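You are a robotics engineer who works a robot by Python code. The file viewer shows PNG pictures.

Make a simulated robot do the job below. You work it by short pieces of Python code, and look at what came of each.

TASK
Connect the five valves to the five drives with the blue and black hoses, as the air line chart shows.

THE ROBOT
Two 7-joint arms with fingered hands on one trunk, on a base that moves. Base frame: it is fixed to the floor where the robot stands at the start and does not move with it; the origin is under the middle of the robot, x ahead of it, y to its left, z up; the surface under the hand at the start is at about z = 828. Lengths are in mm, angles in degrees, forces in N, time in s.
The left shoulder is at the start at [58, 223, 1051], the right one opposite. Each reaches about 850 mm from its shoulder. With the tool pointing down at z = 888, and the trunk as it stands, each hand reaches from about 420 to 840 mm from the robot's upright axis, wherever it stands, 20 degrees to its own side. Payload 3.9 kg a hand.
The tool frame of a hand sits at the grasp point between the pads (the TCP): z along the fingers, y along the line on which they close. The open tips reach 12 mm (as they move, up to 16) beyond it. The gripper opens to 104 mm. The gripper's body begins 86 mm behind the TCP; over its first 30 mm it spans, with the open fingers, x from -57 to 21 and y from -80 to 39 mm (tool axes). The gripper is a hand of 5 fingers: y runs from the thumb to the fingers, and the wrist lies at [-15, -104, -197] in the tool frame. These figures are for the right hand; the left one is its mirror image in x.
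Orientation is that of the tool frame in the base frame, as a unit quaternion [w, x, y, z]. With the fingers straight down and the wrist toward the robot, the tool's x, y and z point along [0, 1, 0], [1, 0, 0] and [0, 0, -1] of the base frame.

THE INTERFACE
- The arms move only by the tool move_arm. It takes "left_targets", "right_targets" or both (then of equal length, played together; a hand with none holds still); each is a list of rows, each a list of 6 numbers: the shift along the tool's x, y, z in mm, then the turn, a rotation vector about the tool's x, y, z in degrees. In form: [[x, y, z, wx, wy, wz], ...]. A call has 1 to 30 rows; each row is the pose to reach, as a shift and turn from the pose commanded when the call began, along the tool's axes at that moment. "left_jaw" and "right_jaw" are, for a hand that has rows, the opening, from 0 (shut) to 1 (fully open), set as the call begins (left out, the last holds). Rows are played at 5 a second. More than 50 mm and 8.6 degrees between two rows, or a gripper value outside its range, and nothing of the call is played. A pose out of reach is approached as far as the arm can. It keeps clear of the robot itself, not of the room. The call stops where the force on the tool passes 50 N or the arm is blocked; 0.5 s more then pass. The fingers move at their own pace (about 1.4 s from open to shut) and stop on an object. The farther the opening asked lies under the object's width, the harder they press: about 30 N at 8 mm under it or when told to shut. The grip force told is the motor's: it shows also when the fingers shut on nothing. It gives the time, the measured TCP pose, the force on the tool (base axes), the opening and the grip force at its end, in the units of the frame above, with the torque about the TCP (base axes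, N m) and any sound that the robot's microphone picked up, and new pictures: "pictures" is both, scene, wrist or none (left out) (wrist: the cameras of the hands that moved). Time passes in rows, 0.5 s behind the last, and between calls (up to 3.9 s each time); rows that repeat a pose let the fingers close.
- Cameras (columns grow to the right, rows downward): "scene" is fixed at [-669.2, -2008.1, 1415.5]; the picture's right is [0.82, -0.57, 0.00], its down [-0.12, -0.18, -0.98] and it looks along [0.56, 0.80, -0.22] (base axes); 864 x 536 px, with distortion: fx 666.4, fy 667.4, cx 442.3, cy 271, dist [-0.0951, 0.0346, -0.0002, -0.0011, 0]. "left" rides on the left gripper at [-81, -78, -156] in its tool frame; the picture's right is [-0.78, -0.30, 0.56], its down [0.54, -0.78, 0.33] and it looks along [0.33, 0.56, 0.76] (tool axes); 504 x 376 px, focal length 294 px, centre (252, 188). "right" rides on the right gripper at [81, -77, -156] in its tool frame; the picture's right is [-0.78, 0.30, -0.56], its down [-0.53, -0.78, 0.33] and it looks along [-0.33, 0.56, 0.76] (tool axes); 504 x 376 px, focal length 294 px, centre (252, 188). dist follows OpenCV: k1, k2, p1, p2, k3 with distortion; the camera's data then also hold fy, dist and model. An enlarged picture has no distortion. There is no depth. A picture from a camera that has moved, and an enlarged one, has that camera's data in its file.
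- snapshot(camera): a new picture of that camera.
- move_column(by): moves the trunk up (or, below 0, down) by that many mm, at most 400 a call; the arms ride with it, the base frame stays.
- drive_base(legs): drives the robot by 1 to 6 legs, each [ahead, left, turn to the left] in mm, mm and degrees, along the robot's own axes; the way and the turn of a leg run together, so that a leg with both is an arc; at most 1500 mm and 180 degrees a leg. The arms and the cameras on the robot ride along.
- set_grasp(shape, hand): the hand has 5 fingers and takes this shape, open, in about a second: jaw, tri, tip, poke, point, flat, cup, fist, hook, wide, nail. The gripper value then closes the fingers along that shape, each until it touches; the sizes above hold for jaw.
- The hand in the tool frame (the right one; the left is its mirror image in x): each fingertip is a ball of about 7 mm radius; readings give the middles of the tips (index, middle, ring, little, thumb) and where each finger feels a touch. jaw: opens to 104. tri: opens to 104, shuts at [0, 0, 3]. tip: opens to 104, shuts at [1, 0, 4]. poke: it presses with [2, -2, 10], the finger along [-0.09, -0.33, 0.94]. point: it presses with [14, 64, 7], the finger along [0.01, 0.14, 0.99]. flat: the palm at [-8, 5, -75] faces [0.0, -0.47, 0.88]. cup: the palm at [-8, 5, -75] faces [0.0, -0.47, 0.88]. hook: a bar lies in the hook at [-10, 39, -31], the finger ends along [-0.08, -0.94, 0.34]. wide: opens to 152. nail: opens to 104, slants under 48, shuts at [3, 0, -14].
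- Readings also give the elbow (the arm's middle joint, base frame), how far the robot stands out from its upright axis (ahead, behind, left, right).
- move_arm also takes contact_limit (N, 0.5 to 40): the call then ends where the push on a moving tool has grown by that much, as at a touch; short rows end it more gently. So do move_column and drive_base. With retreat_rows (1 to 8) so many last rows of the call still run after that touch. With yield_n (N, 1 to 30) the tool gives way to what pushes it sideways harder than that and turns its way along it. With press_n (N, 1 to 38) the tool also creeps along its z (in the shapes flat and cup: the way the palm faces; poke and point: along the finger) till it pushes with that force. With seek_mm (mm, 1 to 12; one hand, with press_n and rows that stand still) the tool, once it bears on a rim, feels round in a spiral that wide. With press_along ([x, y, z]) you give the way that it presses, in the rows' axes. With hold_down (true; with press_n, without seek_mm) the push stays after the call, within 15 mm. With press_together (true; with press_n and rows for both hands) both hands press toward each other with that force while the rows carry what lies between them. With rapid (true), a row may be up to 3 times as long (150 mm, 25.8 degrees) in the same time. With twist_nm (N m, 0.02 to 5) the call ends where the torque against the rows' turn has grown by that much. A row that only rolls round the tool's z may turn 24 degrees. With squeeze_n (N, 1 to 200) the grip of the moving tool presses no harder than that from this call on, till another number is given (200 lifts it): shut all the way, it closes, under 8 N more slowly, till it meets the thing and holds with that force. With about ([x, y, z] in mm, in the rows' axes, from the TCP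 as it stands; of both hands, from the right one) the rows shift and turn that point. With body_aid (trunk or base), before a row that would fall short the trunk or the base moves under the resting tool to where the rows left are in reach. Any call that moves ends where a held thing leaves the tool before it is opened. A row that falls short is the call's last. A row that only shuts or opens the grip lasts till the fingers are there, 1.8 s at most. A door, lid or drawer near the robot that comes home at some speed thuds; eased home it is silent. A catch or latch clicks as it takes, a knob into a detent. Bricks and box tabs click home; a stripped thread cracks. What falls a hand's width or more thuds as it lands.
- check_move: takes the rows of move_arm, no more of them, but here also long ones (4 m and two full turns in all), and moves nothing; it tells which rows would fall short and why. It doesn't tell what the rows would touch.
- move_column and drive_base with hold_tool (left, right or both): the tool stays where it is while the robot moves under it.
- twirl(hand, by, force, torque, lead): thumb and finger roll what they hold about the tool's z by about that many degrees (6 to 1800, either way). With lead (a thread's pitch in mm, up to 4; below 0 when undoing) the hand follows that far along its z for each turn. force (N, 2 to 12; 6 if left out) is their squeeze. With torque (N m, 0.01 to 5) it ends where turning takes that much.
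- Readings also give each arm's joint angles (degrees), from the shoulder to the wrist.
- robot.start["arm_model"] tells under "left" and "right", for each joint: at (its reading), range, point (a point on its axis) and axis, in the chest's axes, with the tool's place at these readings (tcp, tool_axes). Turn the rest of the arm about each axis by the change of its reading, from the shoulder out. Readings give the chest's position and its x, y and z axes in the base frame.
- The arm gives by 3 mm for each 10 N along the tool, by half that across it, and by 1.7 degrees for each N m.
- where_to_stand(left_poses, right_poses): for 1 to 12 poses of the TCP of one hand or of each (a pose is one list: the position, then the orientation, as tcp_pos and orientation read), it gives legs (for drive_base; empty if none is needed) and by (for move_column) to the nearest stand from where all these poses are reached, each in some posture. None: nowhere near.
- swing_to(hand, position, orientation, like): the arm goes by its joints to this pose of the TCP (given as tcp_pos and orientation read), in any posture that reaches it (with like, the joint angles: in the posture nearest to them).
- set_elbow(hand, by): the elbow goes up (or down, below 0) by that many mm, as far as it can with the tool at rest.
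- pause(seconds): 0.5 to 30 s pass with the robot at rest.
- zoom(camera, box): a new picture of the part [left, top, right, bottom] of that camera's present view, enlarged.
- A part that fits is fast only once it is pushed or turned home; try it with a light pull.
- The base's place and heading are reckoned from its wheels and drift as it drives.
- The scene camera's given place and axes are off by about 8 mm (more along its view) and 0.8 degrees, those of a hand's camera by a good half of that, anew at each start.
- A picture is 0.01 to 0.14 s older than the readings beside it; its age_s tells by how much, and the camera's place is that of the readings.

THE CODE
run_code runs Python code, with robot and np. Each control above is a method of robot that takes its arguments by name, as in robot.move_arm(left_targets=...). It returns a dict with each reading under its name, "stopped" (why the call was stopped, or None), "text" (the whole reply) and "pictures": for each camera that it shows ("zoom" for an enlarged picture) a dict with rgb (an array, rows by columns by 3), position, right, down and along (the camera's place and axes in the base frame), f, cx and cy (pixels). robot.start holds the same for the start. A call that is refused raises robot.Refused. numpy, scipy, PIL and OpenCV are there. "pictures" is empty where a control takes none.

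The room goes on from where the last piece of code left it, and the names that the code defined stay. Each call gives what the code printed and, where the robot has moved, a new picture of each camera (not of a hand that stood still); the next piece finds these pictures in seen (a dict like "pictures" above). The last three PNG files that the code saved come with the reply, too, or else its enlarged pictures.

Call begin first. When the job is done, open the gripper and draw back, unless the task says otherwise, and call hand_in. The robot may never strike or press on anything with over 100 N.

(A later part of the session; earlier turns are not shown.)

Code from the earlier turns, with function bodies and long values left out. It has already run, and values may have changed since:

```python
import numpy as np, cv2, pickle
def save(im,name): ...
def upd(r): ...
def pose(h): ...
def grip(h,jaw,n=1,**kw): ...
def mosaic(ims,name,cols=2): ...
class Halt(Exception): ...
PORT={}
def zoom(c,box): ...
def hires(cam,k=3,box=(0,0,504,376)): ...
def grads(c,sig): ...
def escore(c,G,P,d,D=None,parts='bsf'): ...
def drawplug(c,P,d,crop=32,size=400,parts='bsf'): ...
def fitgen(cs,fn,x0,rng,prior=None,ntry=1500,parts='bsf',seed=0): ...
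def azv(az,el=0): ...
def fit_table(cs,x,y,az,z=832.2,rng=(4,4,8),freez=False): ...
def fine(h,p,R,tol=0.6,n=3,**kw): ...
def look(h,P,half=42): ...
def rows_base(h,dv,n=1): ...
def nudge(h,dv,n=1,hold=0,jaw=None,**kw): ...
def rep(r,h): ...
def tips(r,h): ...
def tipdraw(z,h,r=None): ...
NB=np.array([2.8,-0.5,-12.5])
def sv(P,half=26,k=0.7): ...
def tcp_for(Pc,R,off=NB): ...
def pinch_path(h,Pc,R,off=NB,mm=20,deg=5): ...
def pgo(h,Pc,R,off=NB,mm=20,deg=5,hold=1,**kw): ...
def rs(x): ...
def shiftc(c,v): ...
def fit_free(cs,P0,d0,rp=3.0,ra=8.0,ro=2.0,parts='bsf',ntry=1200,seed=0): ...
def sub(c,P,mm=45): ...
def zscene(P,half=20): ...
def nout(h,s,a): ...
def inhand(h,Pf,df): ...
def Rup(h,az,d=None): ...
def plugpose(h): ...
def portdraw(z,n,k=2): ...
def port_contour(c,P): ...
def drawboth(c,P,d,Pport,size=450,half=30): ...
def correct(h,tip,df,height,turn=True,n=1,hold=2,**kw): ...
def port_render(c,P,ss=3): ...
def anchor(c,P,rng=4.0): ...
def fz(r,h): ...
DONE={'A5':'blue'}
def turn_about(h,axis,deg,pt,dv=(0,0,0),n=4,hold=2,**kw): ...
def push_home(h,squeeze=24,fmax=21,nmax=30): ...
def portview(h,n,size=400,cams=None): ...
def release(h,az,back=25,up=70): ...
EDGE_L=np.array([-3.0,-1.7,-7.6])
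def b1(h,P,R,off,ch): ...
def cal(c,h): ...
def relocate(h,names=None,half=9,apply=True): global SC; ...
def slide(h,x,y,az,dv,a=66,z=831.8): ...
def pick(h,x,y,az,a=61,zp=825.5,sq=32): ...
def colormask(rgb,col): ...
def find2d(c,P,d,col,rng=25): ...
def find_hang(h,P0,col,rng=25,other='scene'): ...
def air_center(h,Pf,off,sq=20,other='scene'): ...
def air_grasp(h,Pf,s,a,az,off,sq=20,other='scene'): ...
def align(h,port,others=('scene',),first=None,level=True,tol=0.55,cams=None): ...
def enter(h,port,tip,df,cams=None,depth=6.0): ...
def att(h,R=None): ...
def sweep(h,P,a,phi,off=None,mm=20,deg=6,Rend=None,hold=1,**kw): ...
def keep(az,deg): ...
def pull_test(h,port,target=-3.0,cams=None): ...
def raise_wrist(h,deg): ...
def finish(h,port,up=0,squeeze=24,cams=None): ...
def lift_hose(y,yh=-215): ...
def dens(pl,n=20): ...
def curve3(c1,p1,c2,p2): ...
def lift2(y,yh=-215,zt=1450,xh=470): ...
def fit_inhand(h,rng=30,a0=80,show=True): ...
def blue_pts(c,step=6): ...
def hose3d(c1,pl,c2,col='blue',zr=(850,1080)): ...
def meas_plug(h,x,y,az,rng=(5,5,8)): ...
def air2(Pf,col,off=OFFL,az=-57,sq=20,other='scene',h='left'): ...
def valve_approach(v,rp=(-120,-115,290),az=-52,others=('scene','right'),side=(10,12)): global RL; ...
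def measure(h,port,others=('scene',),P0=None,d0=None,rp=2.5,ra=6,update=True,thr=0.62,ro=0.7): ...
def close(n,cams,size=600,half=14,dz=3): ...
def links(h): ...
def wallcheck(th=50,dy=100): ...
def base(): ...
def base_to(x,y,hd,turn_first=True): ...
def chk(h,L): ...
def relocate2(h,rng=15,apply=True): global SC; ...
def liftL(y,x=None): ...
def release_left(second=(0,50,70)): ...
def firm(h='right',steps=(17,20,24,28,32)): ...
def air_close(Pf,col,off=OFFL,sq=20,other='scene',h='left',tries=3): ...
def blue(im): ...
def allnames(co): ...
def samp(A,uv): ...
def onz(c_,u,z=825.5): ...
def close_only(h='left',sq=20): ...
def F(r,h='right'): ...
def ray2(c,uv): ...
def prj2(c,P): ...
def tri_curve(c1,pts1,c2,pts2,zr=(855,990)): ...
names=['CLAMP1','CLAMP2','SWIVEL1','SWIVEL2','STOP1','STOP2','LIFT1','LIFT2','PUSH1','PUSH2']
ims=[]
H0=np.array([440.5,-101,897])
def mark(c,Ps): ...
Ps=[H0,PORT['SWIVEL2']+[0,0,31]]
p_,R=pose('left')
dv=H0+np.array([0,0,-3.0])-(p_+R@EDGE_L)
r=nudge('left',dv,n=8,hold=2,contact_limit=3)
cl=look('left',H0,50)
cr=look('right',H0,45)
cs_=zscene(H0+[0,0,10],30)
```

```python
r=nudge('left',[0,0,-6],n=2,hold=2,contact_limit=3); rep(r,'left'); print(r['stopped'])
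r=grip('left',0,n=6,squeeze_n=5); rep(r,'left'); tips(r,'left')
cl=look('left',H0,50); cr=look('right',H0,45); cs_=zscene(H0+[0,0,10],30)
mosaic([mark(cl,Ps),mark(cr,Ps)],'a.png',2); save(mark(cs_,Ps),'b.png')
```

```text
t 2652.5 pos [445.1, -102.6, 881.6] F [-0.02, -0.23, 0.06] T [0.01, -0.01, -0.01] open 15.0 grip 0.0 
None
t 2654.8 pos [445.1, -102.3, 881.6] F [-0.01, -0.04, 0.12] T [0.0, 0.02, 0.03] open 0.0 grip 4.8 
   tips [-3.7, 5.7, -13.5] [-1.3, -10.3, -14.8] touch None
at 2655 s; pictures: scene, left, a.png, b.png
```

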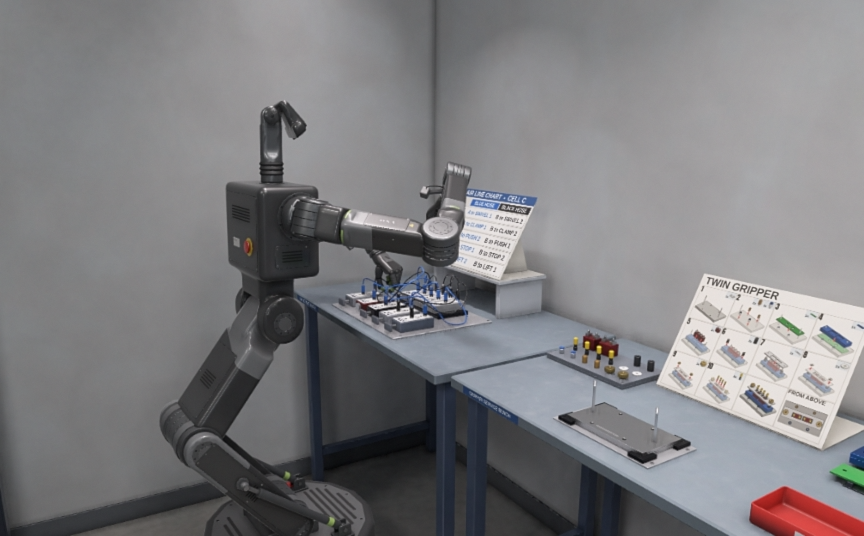

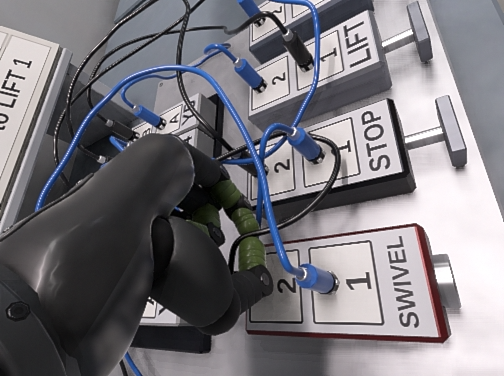

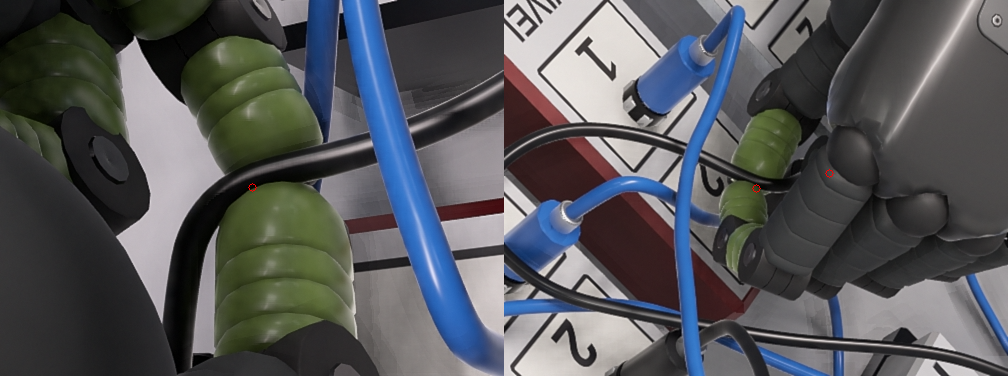

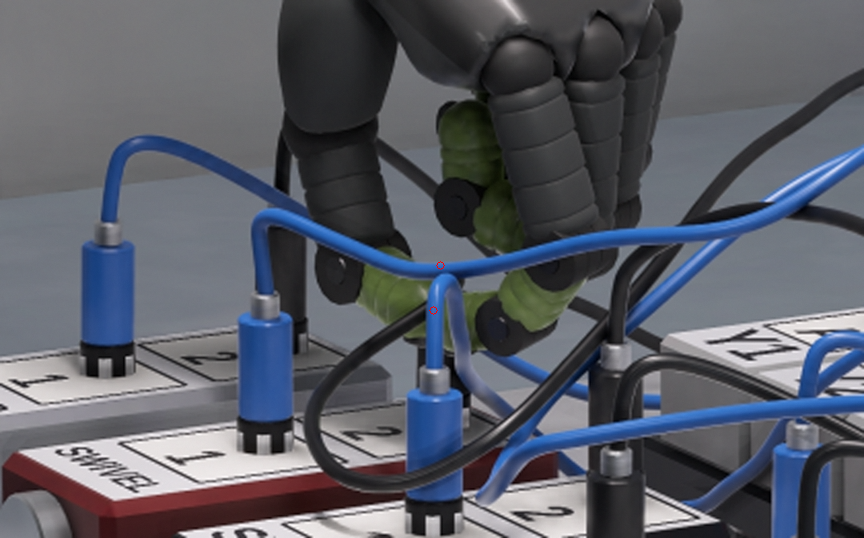

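```python
for dv in ([1,2,14],[4,7,12],[5,9,8]):
    r=nudge('left',dv,n=4,hold=2,contact_limit=3); rep(r,'left')
    if r['stopped']: print(r['stopped']); break
cl=look('left',H0+[5,10,20],70); cr=look('right',H0+[5,10,15],55); cs_=zscene(H0+[0,0,20],35)
mosaic([mark(cl,Ps),mark(cr,Ps)],'a.png',2); save(mark(cs_,Ps),'b.png')
```

```text
t 2656.5 pos [444.9, -99.8, 894.6] F [0.56, 1.99, -2.17] T [-0.06, 0.01, 0.0] open 0.0 grip 5.0 
t 2657.8 pos [448.8, -92.6, 905.4] F [0.11, 1.4, -4.35] T [-0.08, 0.02, -0.01] open 0.0 grip 4.8 
t 2659.5 pos [452.4, -84.5, 910.8] F [0.2, 0.2, -7.7] T [0.0, 0.0, -0.01] open 0.0 grip 4.6 ["stopped in row 6 (left hand): the force on the tool changed by as much as was asked; the commanded pose now lies on the row's line, as far along as the tool got"]
stopped in row 6 (left hand): the force on the tool changed by as much as was asked; the commanded pose now lies on the row's line, as far along as the tool got
at 2660 s; pictures: scene, left, a.png, b.png
```

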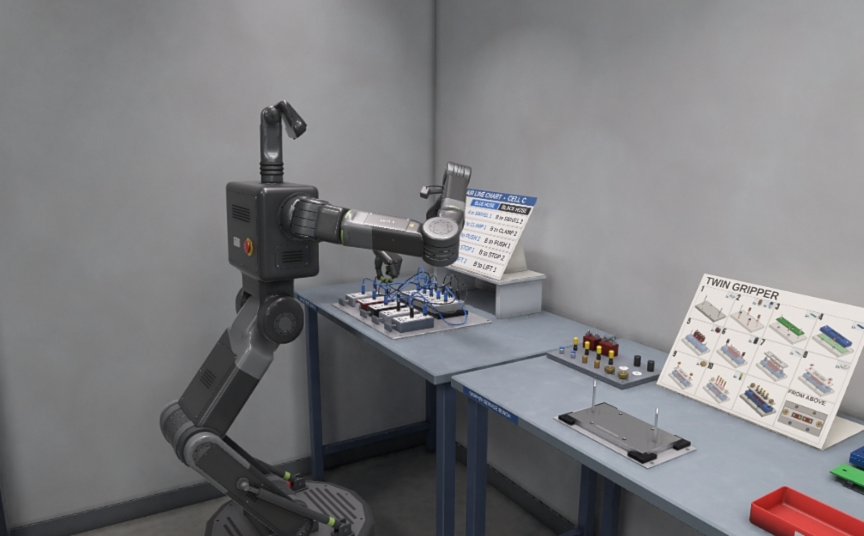

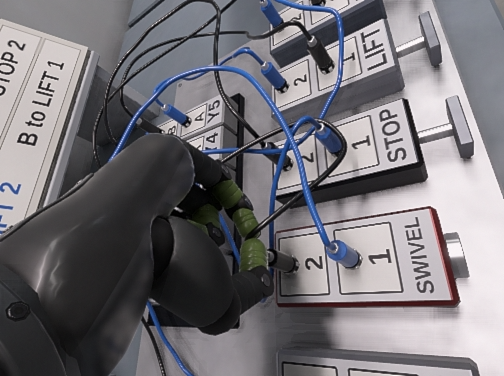

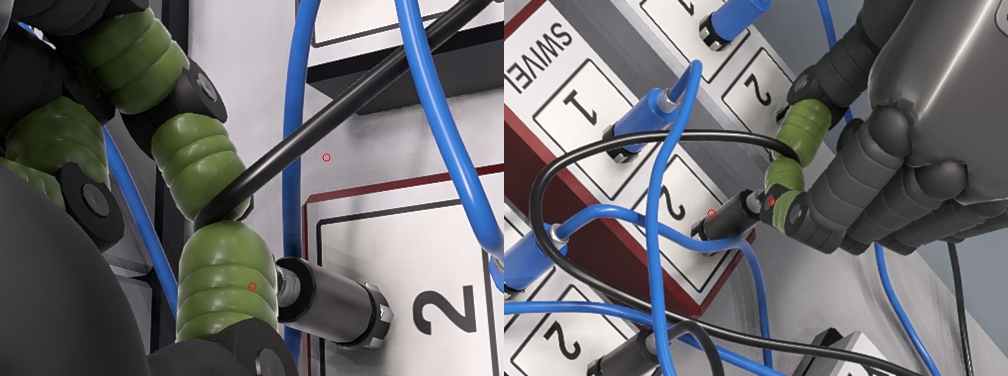

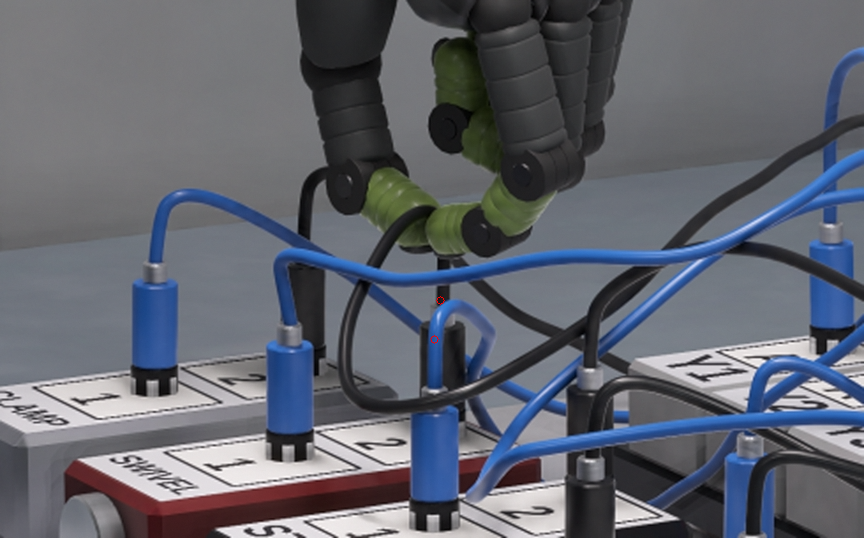

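```python
r=nudge('left',[0,0,-4],n=2,hold=1); rep(r,'left')
r=grip('left',0.22,n=3,squeeze_n=200); rep(r,'left')
for dv,n in (([0,0,15],3),([0,0,35],4)):
    r=nudge('left',dv,n=n,hold=1,contact_limit=2.5); rep(r,'left')
    if r['stopped']: print(r['stopped']); break
upd(robot.pause(seconds=3))
cs_=zscene(H0+[0,0,20],35); save(cs_['rgb'],'b.png')
mosaic(close('SWIVEL2',('left','right','scene'),size=560,half=35,dz=25),'a.png',3)
```

```text
t 2660.4 pos [453.9, -86.7, 908.6] F [-0.1, 0.4, -1.4] T [0.02, -0.03, 0.01] open 0.0 grip 5.0 
t 2661.8 pos [453.7, -86.7, 908.4] F [0.16, 0.17, -0.29] T [-0.04, 0.02, 0.0] open 22.9 grip 0.1 
t 2663.1 pos [453.1, -85.2, 923.9] F [0.1, -1.1, 0.8] T [0.01, 0.03, 0.02] open 22.9 grip 0.0 
t 2665.1 pos [454.7, -85.6, 959.3] F [-1.0, 0.2, -0.2] T [0.02, 0.04, 0.02] open 22.9 grip 0.1
at 2668 s; pictures: scene, left, b.png, a.png
```

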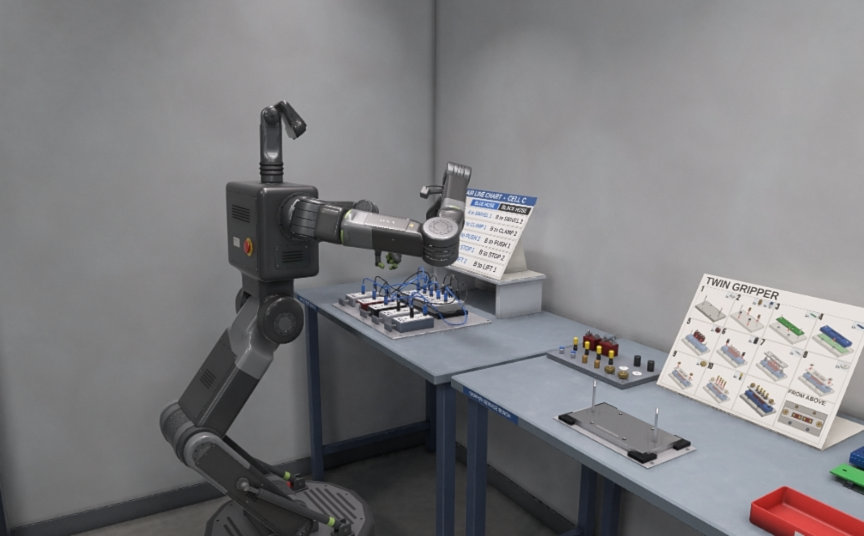

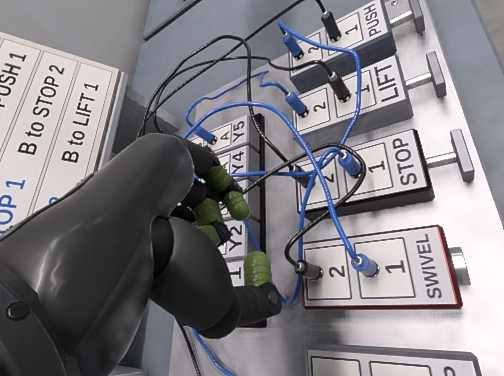

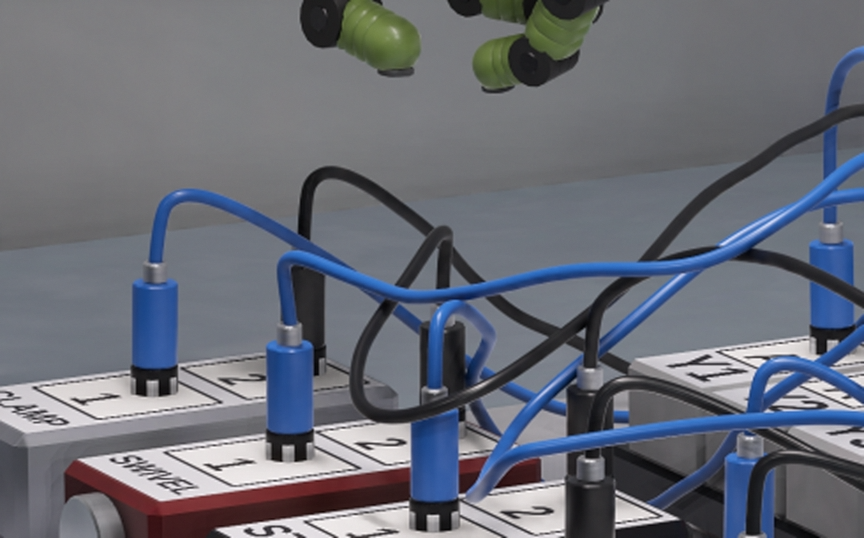

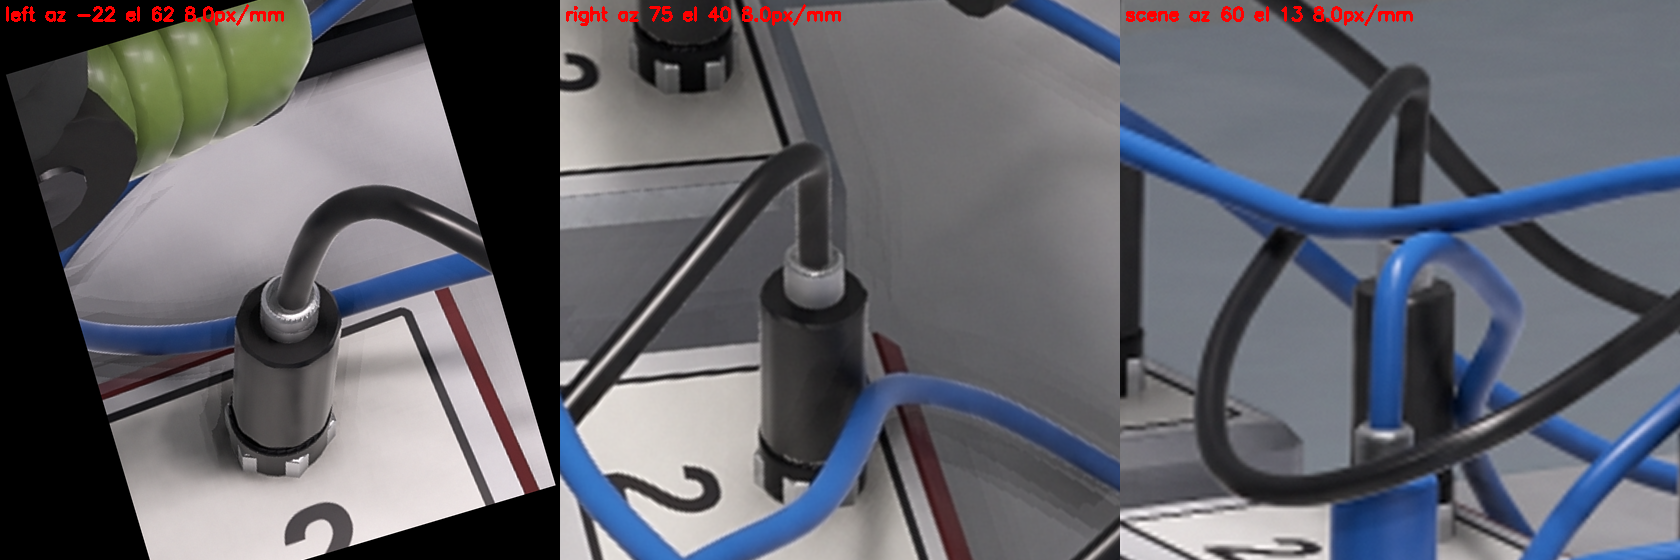

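```python
try:
    sweep('left',[460,-70,1090],0,40,off=EDGE_L,contact_limit=4)
    sweep('left',[455,-85,1150],-20,112,off=EDGE_L)
    sweep('right',[440,-400,1170],10,0,off=NB)
except Halt as e: print('HALT',e)
upd(robot.pause(seconds=5))
a=hires('left',k=3); save(a['rgb'],'a.png')
zz=zscene([490,-170,900],70); save(zz['rgb'],'b.png')
zz=zscene([790,-140,1060],75); save(zz['rgb'],'c.png')
```

```text
t 2673.5 pos [462.9, -69.6, 1082.6] F [-1.0, 0.5, 0.0] T [-0.03, 0.02, 0.0] open 22.9 grip 0.0 
   J [91.0, 55.1, -75.9, 108.2, 92.4, -66.5, 3.1] elbow [216.3, 240.5, 1211.3]
t 2676.8 pos [455.1, -83.5, 1141.7] F [-0.6, 0.1, -0.3] T [0.0, 0.0, -0.02] open 22.9 grip 0.0 
   J [98.3, 51.1, -74.3, 123.5, 66.4, -89.6, 97.9] elbow [228.4, 226.2, 1238.3]
t 2678.5 pos [443.4, -396.5, 1157.4] F [0.8, -0.2, 0.9] T [0.01, 0.01, 0.01] open 22.0 grip 0.0 
   J [82.7, 46.7, -49.9, 100.8, 104.9, -88.6, -36.0] elbow [252.8, -685.3, 1185.4]
at 2684 s; pictures: scene, right, left, a.png, b.png, c.png
```

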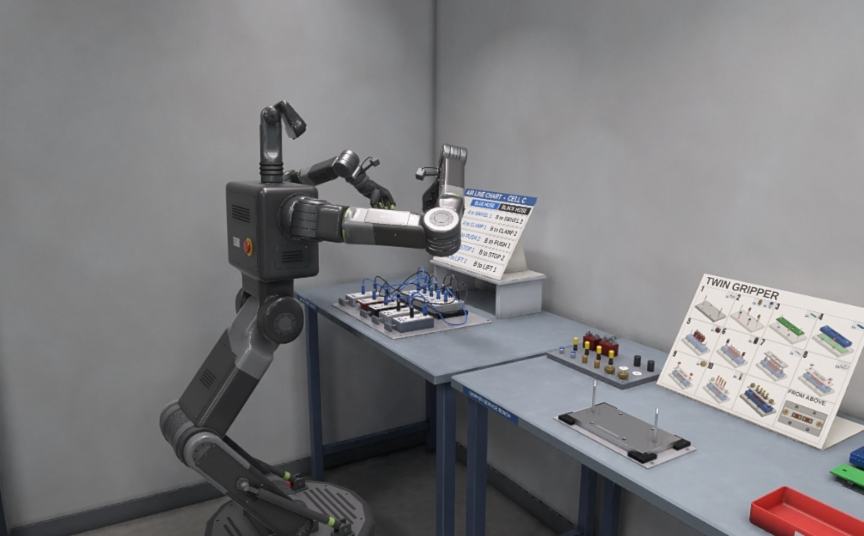

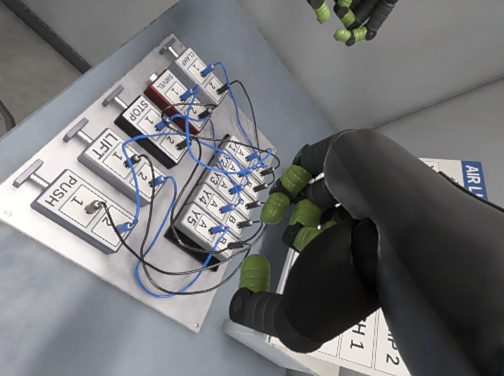

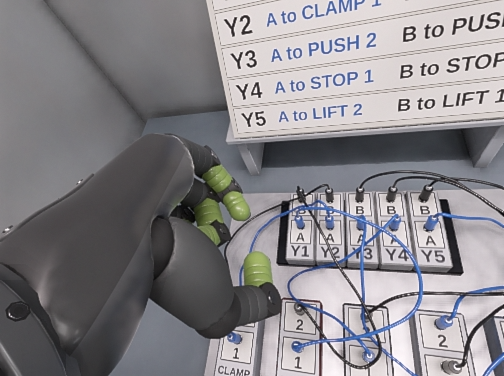

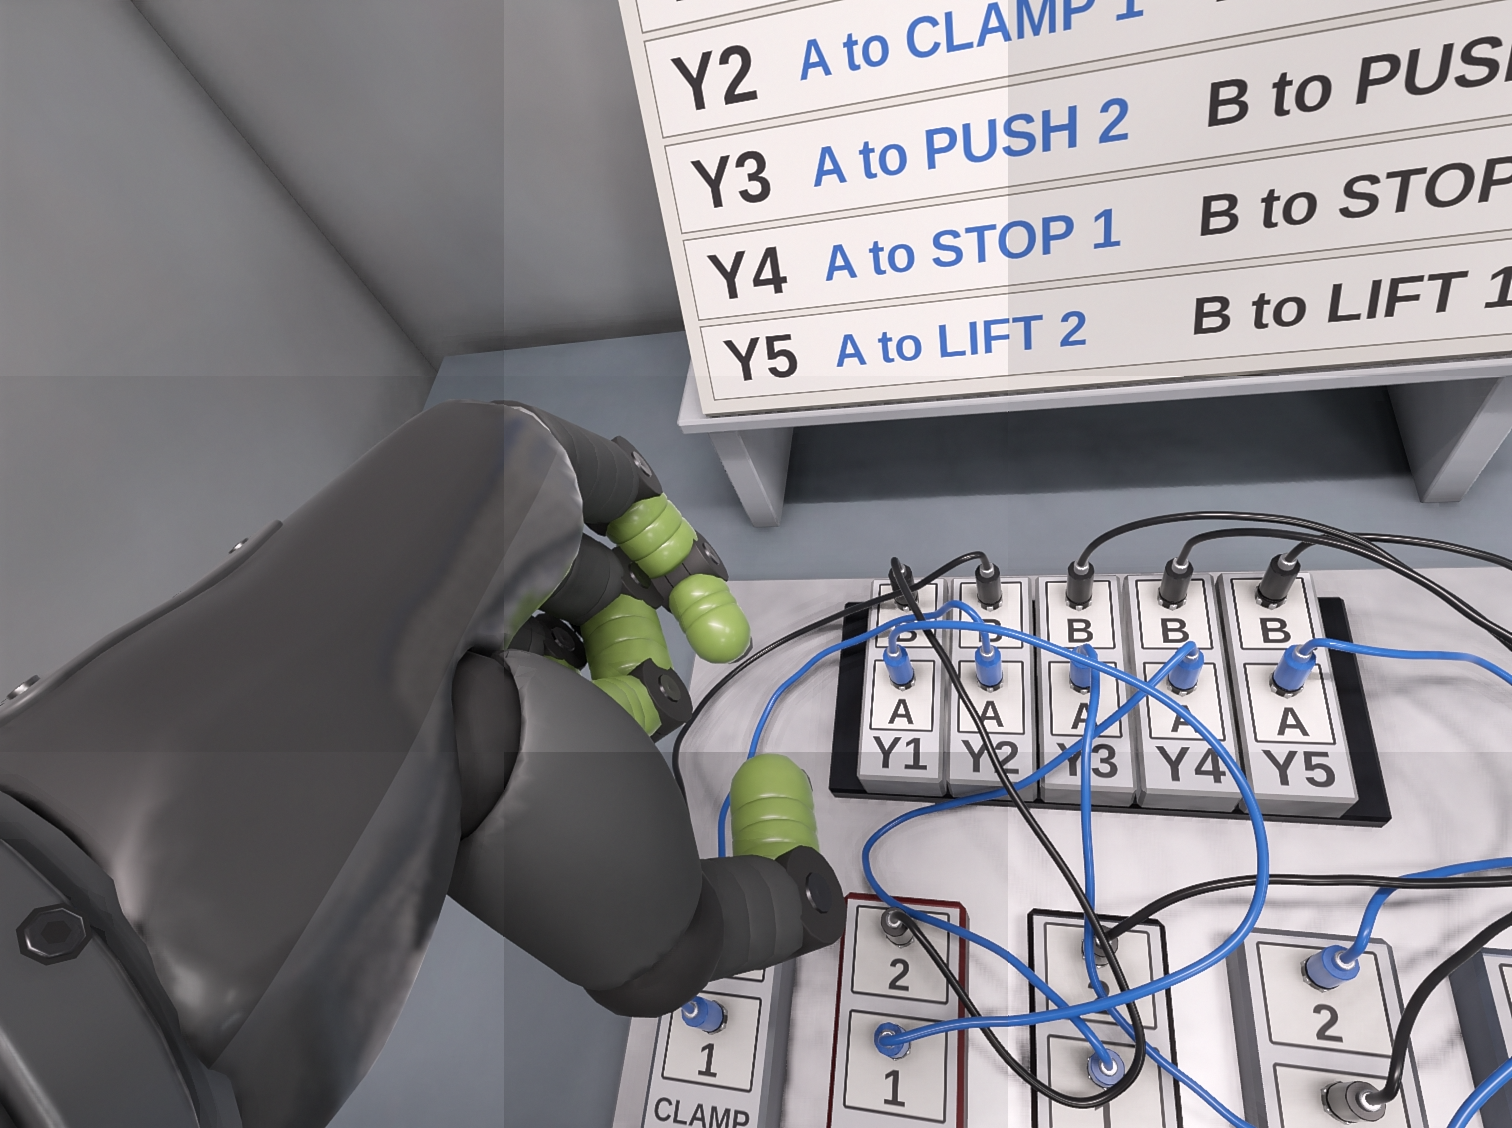

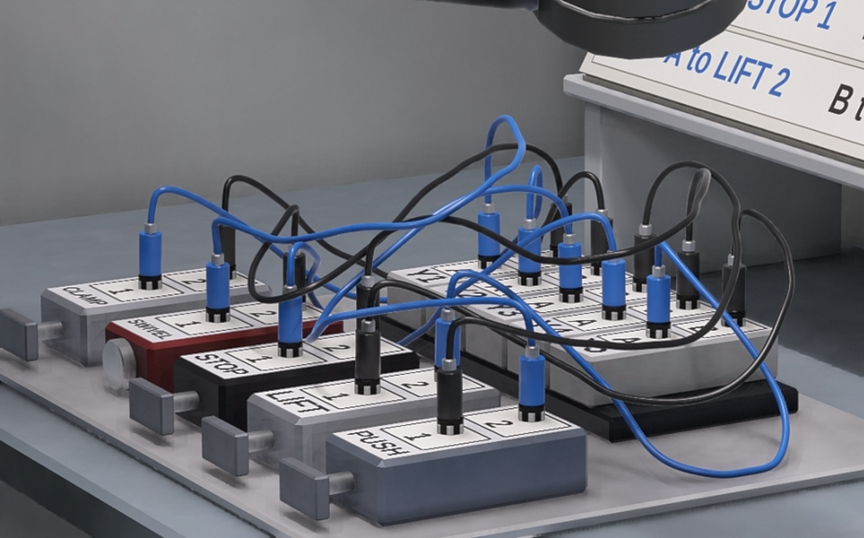

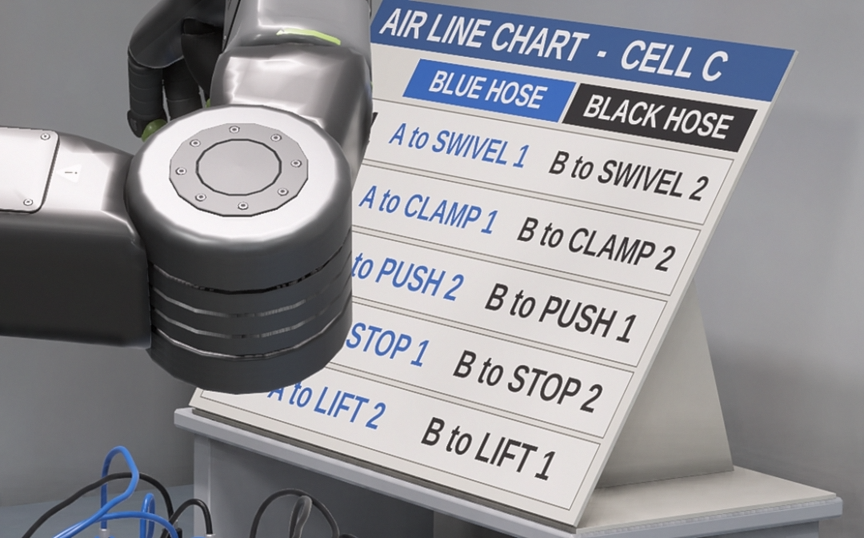

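```python
r=robot.move_arm(left_targets=[[0]*6]*8,right_targets=[[0]*6]*8,left_jaw=1.0,right_jaw=1.0); upd(r)
rep(r,'left'); rep(r,'right'); print(len(DONE),sorted(DONE.items()))
zz=zscene([490,-170,900],70); save(zz['rgb'],'b.png')
```

```text
t 2690.1 pos [454.9, -83.6, 1141.6] F [-0.11, 0.02, 0.03] T [0.04, -0.04, 0.01] open 97.2 grip 0.1 
t 2690.1 pos [443.4, -396.3, 1157.3] F [0.06, 0.11, 0.07] T [0.02, -0.02, 0.01] open 104.1 grip 0.0 
20 [('A1', 'blue'), ('A2', 'blue'), ('A3', 'blue'), ('A4', 'blue'), ('A5', 'blue'), ('B1', 'black'), ('B2', 'black'), ('B3', 'black'), ('B4', 'black'), ('B5', 'black'), ('CLAMP1', 'blue'), ('CLAMP2', 'black'), ('LIFT1', 'black'), ('LIFT2', 'blue'), ('PUSH1', 'black'), ('PUSH2', 'blue'), ('STOP1', 'blue'), ('STOP2', 'black'), ('SWIVEL1', 'blue'), ('SWIVEL2', 'black')]
at 2691 s; pictures: scene, right, left, b.png
```

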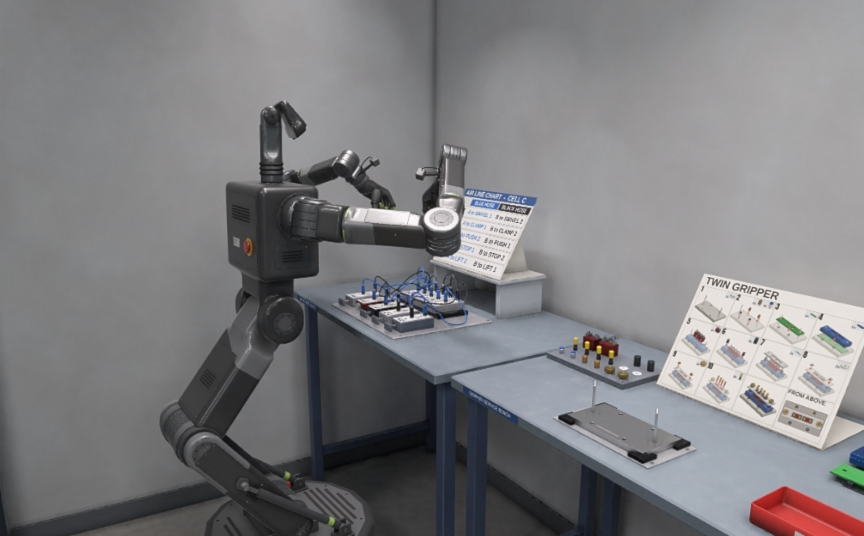

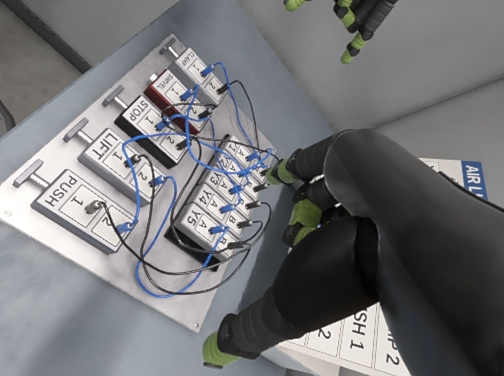

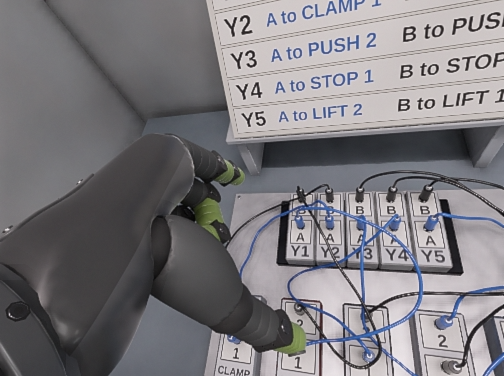

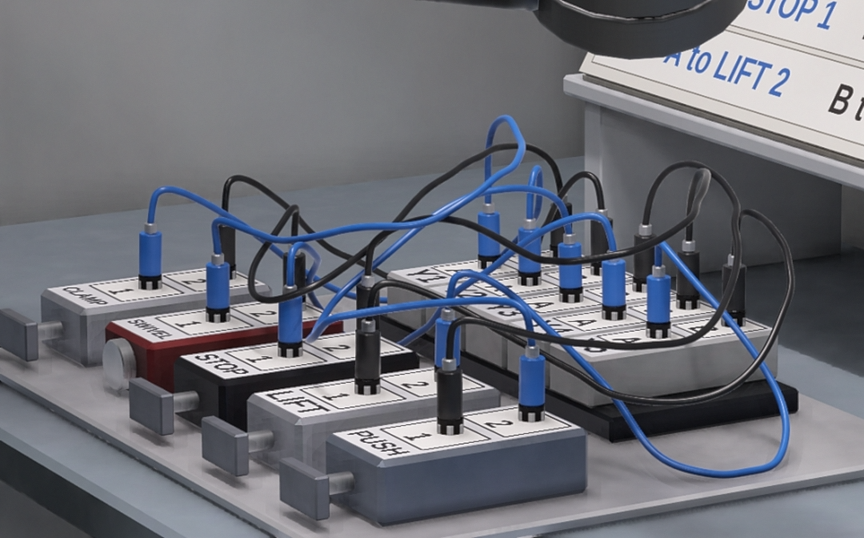

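Request:
hand_in()

```text
Handed in.
```

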